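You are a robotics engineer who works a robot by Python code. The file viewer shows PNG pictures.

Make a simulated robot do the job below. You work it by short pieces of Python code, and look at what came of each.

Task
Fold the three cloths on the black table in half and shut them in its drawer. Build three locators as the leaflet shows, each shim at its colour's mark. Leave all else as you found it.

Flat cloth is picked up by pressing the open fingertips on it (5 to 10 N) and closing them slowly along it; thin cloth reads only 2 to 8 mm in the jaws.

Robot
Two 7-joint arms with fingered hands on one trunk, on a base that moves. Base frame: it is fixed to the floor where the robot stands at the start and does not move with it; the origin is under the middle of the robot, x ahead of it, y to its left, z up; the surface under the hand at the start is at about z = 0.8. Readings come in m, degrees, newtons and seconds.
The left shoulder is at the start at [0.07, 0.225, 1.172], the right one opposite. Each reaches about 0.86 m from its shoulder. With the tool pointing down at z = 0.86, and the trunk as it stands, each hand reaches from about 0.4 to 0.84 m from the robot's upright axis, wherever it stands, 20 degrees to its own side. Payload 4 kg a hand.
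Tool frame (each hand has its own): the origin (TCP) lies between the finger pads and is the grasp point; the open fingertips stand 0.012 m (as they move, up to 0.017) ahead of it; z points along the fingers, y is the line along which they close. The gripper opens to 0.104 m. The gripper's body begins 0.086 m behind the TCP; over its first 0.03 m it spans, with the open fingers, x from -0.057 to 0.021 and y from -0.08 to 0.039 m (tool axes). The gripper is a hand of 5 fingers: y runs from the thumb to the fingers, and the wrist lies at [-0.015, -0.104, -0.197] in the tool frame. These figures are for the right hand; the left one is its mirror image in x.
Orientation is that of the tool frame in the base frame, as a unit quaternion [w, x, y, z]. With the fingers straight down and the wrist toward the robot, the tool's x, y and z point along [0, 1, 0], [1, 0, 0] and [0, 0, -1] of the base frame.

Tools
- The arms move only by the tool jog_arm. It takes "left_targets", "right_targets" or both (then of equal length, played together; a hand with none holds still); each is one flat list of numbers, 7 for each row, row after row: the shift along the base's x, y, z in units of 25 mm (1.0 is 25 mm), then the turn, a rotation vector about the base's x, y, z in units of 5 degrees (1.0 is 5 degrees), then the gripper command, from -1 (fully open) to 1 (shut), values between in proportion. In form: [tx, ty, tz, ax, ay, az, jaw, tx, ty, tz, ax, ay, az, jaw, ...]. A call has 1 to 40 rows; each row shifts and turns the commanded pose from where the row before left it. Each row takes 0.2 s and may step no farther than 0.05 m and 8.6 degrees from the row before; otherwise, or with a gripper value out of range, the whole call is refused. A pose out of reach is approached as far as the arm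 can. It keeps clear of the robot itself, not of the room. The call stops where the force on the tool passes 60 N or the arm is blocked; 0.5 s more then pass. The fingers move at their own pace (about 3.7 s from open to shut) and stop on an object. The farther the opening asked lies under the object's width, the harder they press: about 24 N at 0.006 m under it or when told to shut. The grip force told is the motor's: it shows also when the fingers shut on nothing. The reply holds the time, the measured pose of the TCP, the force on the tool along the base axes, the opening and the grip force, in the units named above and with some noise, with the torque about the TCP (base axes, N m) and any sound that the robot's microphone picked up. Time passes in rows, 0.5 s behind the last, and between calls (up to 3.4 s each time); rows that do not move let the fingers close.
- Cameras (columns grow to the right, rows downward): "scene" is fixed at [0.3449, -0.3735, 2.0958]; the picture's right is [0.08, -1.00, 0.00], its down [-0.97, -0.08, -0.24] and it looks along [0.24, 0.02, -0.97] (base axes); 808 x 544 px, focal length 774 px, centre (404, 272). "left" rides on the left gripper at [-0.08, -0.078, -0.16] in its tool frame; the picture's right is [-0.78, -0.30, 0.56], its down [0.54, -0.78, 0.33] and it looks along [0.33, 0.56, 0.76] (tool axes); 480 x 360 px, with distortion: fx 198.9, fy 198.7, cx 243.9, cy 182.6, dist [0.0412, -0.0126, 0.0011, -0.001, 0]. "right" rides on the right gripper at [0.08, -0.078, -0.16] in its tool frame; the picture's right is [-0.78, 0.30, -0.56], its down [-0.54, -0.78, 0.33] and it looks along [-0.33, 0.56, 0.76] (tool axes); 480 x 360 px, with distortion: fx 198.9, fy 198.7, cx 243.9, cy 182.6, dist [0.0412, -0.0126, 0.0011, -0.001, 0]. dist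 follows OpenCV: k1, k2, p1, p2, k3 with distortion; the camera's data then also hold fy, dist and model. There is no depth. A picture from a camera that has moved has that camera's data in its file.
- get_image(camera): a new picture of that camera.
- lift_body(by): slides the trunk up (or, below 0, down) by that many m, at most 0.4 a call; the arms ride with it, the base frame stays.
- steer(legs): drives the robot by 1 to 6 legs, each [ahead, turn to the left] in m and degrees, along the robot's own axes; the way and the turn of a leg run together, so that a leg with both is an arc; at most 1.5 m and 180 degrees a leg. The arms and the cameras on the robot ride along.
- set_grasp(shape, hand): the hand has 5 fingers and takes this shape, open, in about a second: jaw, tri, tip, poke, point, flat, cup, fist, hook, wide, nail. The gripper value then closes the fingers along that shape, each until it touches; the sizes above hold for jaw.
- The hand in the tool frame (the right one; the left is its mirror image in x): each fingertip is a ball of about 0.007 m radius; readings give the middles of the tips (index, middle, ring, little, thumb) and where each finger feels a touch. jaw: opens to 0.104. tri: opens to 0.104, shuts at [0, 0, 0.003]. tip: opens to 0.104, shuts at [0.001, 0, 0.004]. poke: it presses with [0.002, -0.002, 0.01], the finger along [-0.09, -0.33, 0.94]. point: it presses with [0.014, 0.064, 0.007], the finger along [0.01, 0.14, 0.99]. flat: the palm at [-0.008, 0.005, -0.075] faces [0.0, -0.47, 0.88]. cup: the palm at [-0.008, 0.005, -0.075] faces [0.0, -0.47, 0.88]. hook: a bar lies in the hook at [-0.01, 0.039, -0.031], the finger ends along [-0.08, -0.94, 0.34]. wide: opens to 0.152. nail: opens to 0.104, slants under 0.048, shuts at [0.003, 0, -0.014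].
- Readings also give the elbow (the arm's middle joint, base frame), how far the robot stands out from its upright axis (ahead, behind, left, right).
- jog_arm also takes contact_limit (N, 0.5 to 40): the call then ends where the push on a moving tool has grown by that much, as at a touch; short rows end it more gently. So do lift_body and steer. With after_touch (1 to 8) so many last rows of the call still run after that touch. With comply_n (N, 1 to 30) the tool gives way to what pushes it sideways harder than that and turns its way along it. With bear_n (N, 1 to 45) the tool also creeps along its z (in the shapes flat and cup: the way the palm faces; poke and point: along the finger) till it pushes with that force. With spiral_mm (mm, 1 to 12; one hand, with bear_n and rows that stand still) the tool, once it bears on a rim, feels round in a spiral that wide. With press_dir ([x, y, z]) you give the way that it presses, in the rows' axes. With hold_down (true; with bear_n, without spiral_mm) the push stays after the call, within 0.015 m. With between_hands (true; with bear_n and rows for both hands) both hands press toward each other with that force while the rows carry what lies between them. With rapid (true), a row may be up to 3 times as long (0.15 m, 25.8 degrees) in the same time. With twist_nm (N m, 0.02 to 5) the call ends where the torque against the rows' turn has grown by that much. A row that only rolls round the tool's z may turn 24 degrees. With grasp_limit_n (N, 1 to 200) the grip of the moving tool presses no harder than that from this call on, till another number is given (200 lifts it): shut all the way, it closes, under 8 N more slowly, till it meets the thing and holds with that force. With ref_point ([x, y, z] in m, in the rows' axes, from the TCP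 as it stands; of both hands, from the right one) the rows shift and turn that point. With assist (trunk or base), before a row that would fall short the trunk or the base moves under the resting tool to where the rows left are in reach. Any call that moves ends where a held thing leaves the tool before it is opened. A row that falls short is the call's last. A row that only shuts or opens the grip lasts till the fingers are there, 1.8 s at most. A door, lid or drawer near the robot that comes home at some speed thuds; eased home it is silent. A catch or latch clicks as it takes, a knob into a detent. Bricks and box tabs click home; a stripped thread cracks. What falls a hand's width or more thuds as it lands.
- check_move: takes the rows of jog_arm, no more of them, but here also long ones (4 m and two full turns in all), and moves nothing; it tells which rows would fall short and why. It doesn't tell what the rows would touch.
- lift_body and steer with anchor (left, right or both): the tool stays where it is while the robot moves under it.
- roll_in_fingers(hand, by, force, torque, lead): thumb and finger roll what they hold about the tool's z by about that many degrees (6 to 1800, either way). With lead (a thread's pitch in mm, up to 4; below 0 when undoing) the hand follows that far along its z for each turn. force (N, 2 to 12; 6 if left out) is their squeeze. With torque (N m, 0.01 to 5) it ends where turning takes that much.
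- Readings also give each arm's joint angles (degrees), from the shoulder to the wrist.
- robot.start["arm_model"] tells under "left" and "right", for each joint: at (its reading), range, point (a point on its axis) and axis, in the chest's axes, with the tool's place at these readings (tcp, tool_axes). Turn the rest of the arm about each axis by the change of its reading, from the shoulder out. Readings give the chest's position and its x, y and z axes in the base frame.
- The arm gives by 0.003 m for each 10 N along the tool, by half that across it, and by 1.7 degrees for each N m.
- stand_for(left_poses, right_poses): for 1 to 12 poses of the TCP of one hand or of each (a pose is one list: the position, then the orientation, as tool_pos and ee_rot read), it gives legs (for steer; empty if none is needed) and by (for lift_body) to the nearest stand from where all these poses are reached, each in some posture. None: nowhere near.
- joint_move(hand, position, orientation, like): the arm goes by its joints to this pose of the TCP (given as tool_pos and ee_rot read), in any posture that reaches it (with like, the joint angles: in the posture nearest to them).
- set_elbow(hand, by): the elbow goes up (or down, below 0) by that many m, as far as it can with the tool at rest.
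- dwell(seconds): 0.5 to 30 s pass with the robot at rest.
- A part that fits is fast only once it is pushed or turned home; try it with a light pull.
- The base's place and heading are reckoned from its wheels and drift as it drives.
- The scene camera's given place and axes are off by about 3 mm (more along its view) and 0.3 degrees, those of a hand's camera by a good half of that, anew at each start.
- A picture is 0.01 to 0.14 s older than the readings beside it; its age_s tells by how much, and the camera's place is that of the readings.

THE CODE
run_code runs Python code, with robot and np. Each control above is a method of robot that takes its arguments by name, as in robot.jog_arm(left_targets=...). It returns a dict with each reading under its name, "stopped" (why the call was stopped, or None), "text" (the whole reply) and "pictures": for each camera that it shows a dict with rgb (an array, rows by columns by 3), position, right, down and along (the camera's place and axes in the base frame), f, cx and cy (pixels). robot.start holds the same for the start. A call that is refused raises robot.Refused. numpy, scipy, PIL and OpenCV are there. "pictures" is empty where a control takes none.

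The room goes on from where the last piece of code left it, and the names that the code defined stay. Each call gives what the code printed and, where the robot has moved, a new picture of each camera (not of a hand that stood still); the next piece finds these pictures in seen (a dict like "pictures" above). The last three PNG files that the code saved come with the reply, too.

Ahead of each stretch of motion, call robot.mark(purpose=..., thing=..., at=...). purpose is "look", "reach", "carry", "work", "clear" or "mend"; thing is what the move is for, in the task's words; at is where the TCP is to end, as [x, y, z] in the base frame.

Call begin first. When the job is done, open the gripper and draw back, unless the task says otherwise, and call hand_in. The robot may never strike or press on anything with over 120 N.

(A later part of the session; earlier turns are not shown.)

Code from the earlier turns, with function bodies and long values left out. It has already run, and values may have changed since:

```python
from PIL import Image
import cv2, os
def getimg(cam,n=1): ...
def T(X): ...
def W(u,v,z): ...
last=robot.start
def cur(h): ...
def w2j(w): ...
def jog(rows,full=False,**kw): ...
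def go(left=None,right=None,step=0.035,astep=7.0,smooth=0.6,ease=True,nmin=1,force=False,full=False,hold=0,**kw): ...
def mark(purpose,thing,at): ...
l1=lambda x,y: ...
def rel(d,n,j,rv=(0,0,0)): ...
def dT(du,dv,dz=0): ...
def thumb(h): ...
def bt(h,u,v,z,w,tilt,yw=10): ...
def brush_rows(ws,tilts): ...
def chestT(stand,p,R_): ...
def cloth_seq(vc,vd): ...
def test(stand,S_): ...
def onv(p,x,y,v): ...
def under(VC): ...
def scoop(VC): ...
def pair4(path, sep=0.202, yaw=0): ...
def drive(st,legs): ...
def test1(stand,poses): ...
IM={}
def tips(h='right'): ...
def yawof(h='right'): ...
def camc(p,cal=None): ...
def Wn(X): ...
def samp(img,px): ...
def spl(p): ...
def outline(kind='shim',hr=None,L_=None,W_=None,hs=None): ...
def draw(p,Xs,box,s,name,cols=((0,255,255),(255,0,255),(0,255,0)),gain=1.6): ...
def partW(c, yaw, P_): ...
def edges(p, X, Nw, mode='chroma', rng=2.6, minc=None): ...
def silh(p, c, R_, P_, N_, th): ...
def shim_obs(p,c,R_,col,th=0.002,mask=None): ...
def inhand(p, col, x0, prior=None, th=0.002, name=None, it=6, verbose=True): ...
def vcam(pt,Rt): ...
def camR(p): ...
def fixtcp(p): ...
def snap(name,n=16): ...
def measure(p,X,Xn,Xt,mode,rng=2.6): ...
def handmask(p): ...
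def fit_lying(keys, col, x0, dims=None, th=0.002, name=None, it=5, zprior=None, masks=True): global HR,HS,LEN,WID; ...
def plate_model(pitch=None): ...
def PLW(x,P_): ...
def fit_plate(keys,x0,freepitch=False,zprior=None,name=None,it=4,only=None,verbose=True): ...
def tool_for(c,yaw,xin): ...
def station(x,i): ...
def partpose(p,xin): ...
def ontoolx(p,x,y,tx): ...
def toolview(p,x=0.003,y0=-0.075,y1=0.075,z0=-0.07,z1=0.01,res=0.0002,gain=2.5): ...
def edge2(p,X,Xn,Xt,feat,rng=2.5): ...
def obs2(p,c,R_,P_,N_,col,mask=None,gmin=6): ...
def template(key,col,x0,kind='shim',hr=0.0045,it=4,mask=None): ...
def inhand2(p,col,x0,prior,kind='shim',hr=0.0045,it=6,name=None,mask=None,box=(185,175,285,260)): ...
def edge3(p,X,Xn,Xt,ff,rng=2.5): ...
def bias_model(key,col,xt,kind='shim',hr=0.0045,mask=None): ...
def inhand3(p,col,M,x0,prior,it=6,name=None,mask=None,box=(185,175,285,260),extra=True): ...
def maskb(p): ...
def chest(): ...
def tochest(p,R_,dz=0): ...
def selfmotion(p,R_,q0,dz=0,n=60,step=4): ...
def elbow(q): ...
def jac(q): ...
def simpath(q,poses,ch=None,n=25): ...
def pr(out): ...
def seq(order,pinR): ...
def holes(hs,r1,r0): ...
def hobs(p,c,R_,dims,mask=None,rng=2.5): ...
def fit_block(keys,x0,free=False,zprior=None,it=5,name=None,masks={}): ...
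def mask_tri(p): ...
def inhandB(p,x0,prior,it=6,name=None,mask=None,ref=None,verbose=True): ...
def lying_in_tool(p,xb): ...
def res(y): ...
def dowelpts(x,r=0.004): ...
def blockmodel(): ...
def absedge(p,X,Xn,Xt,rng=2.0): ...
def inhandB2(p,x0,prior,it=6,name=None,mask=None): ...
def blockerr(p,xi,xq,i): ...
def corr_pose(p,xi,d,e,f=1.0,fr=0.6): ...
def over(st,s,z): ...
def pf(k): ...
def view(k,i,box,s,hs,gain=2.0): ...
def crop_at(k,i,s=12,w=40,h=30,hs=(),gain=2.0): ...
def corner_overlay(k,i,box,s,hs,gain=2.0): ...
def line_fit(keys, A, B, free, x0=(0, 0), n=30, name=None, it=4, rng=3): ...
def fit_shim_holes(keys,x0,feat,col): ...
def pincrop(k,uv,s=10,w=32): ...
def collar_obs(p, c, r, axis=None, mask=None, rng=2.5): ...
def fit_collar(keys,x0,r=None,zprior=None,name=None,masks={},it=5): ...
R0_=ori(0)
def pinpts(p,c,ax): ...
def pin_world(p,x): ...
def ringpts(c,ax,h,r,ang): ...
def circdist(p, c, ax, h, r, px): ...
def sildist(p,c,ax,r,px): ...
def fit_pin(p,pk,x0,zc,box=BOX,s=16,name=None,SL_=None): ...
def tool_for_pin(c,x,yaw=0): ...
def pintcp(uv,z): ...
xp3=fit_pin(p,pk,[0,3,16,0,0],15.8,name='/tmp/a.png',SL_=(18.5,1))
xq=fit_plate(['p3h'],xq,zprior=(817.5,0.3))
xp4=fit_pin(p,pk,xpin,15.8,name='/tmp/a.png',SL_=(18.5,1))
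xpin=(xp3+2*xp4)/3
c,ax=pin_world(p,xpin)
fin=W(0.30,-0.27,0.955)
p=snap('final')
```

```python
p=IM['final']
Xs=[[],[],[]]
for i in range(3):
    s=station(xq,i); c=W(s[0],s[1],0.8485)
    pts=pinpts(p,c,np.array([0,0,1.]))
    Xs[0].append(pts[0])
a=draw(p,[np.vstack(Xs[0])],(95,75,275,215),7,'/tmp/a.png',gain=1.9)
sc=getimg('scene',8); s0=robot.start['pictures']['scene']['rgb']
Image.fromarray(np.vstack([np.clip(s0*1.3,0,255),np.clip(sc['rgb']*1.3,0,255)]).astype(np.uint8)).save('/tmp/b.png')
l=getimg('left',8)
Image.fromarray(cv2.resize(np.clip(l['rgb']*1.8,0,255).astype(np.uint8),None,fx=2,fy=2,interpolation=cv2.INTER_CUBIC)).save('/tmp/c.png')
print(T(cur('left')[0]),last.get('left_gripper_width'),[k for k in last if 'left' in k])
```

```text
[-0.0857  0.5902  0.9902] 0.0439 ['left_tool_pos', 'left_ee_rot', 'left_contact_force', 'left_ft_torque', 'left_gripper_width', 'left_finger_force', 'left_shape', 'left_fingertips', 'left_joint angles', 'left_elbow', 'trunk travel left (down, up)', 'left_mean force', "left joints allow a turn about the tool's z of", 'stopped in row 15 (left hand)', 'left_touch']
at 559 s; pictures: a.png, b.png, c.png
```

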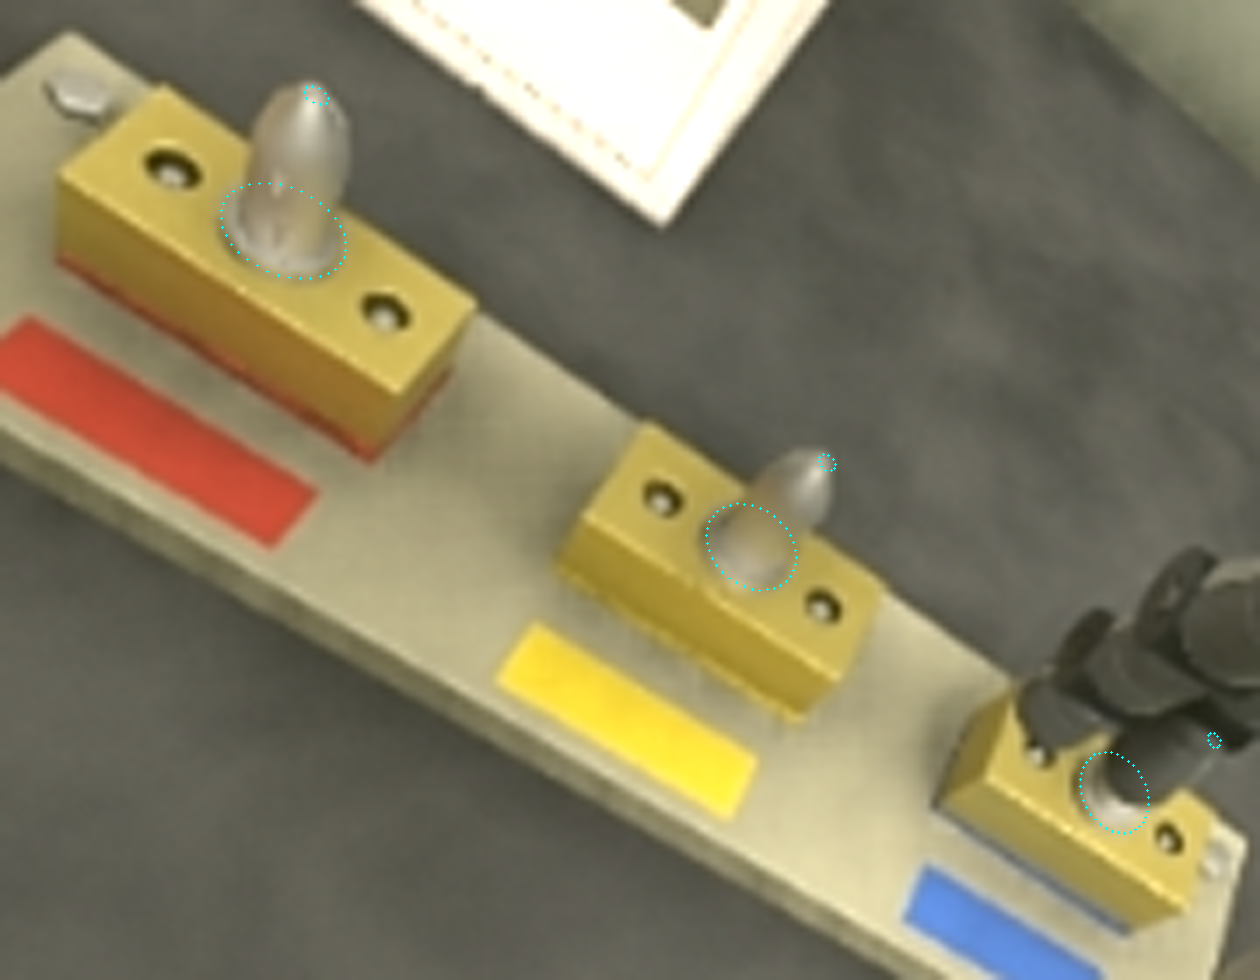

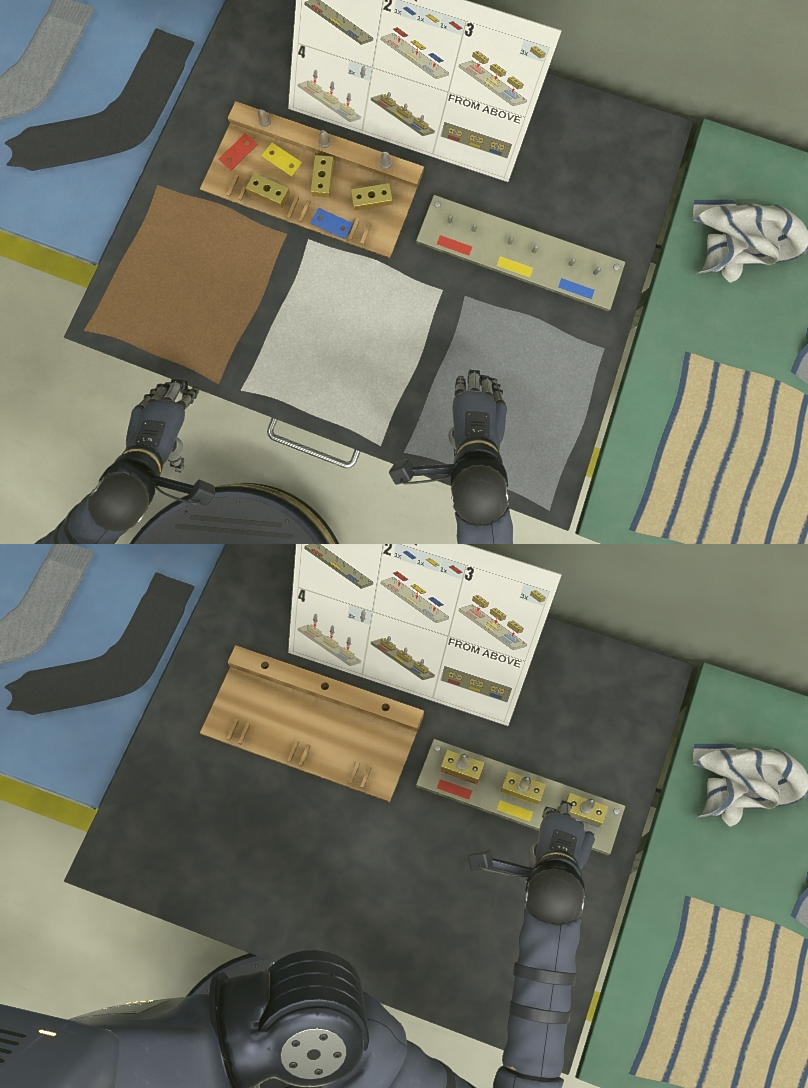

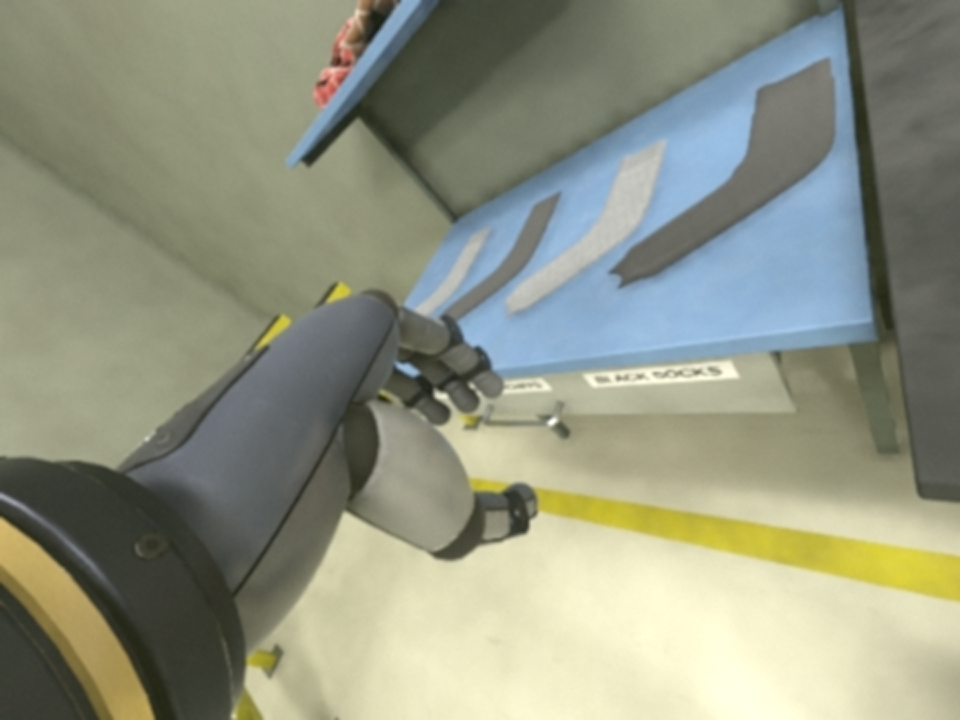

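Request:
hand_in()

```text
Handed in.
```

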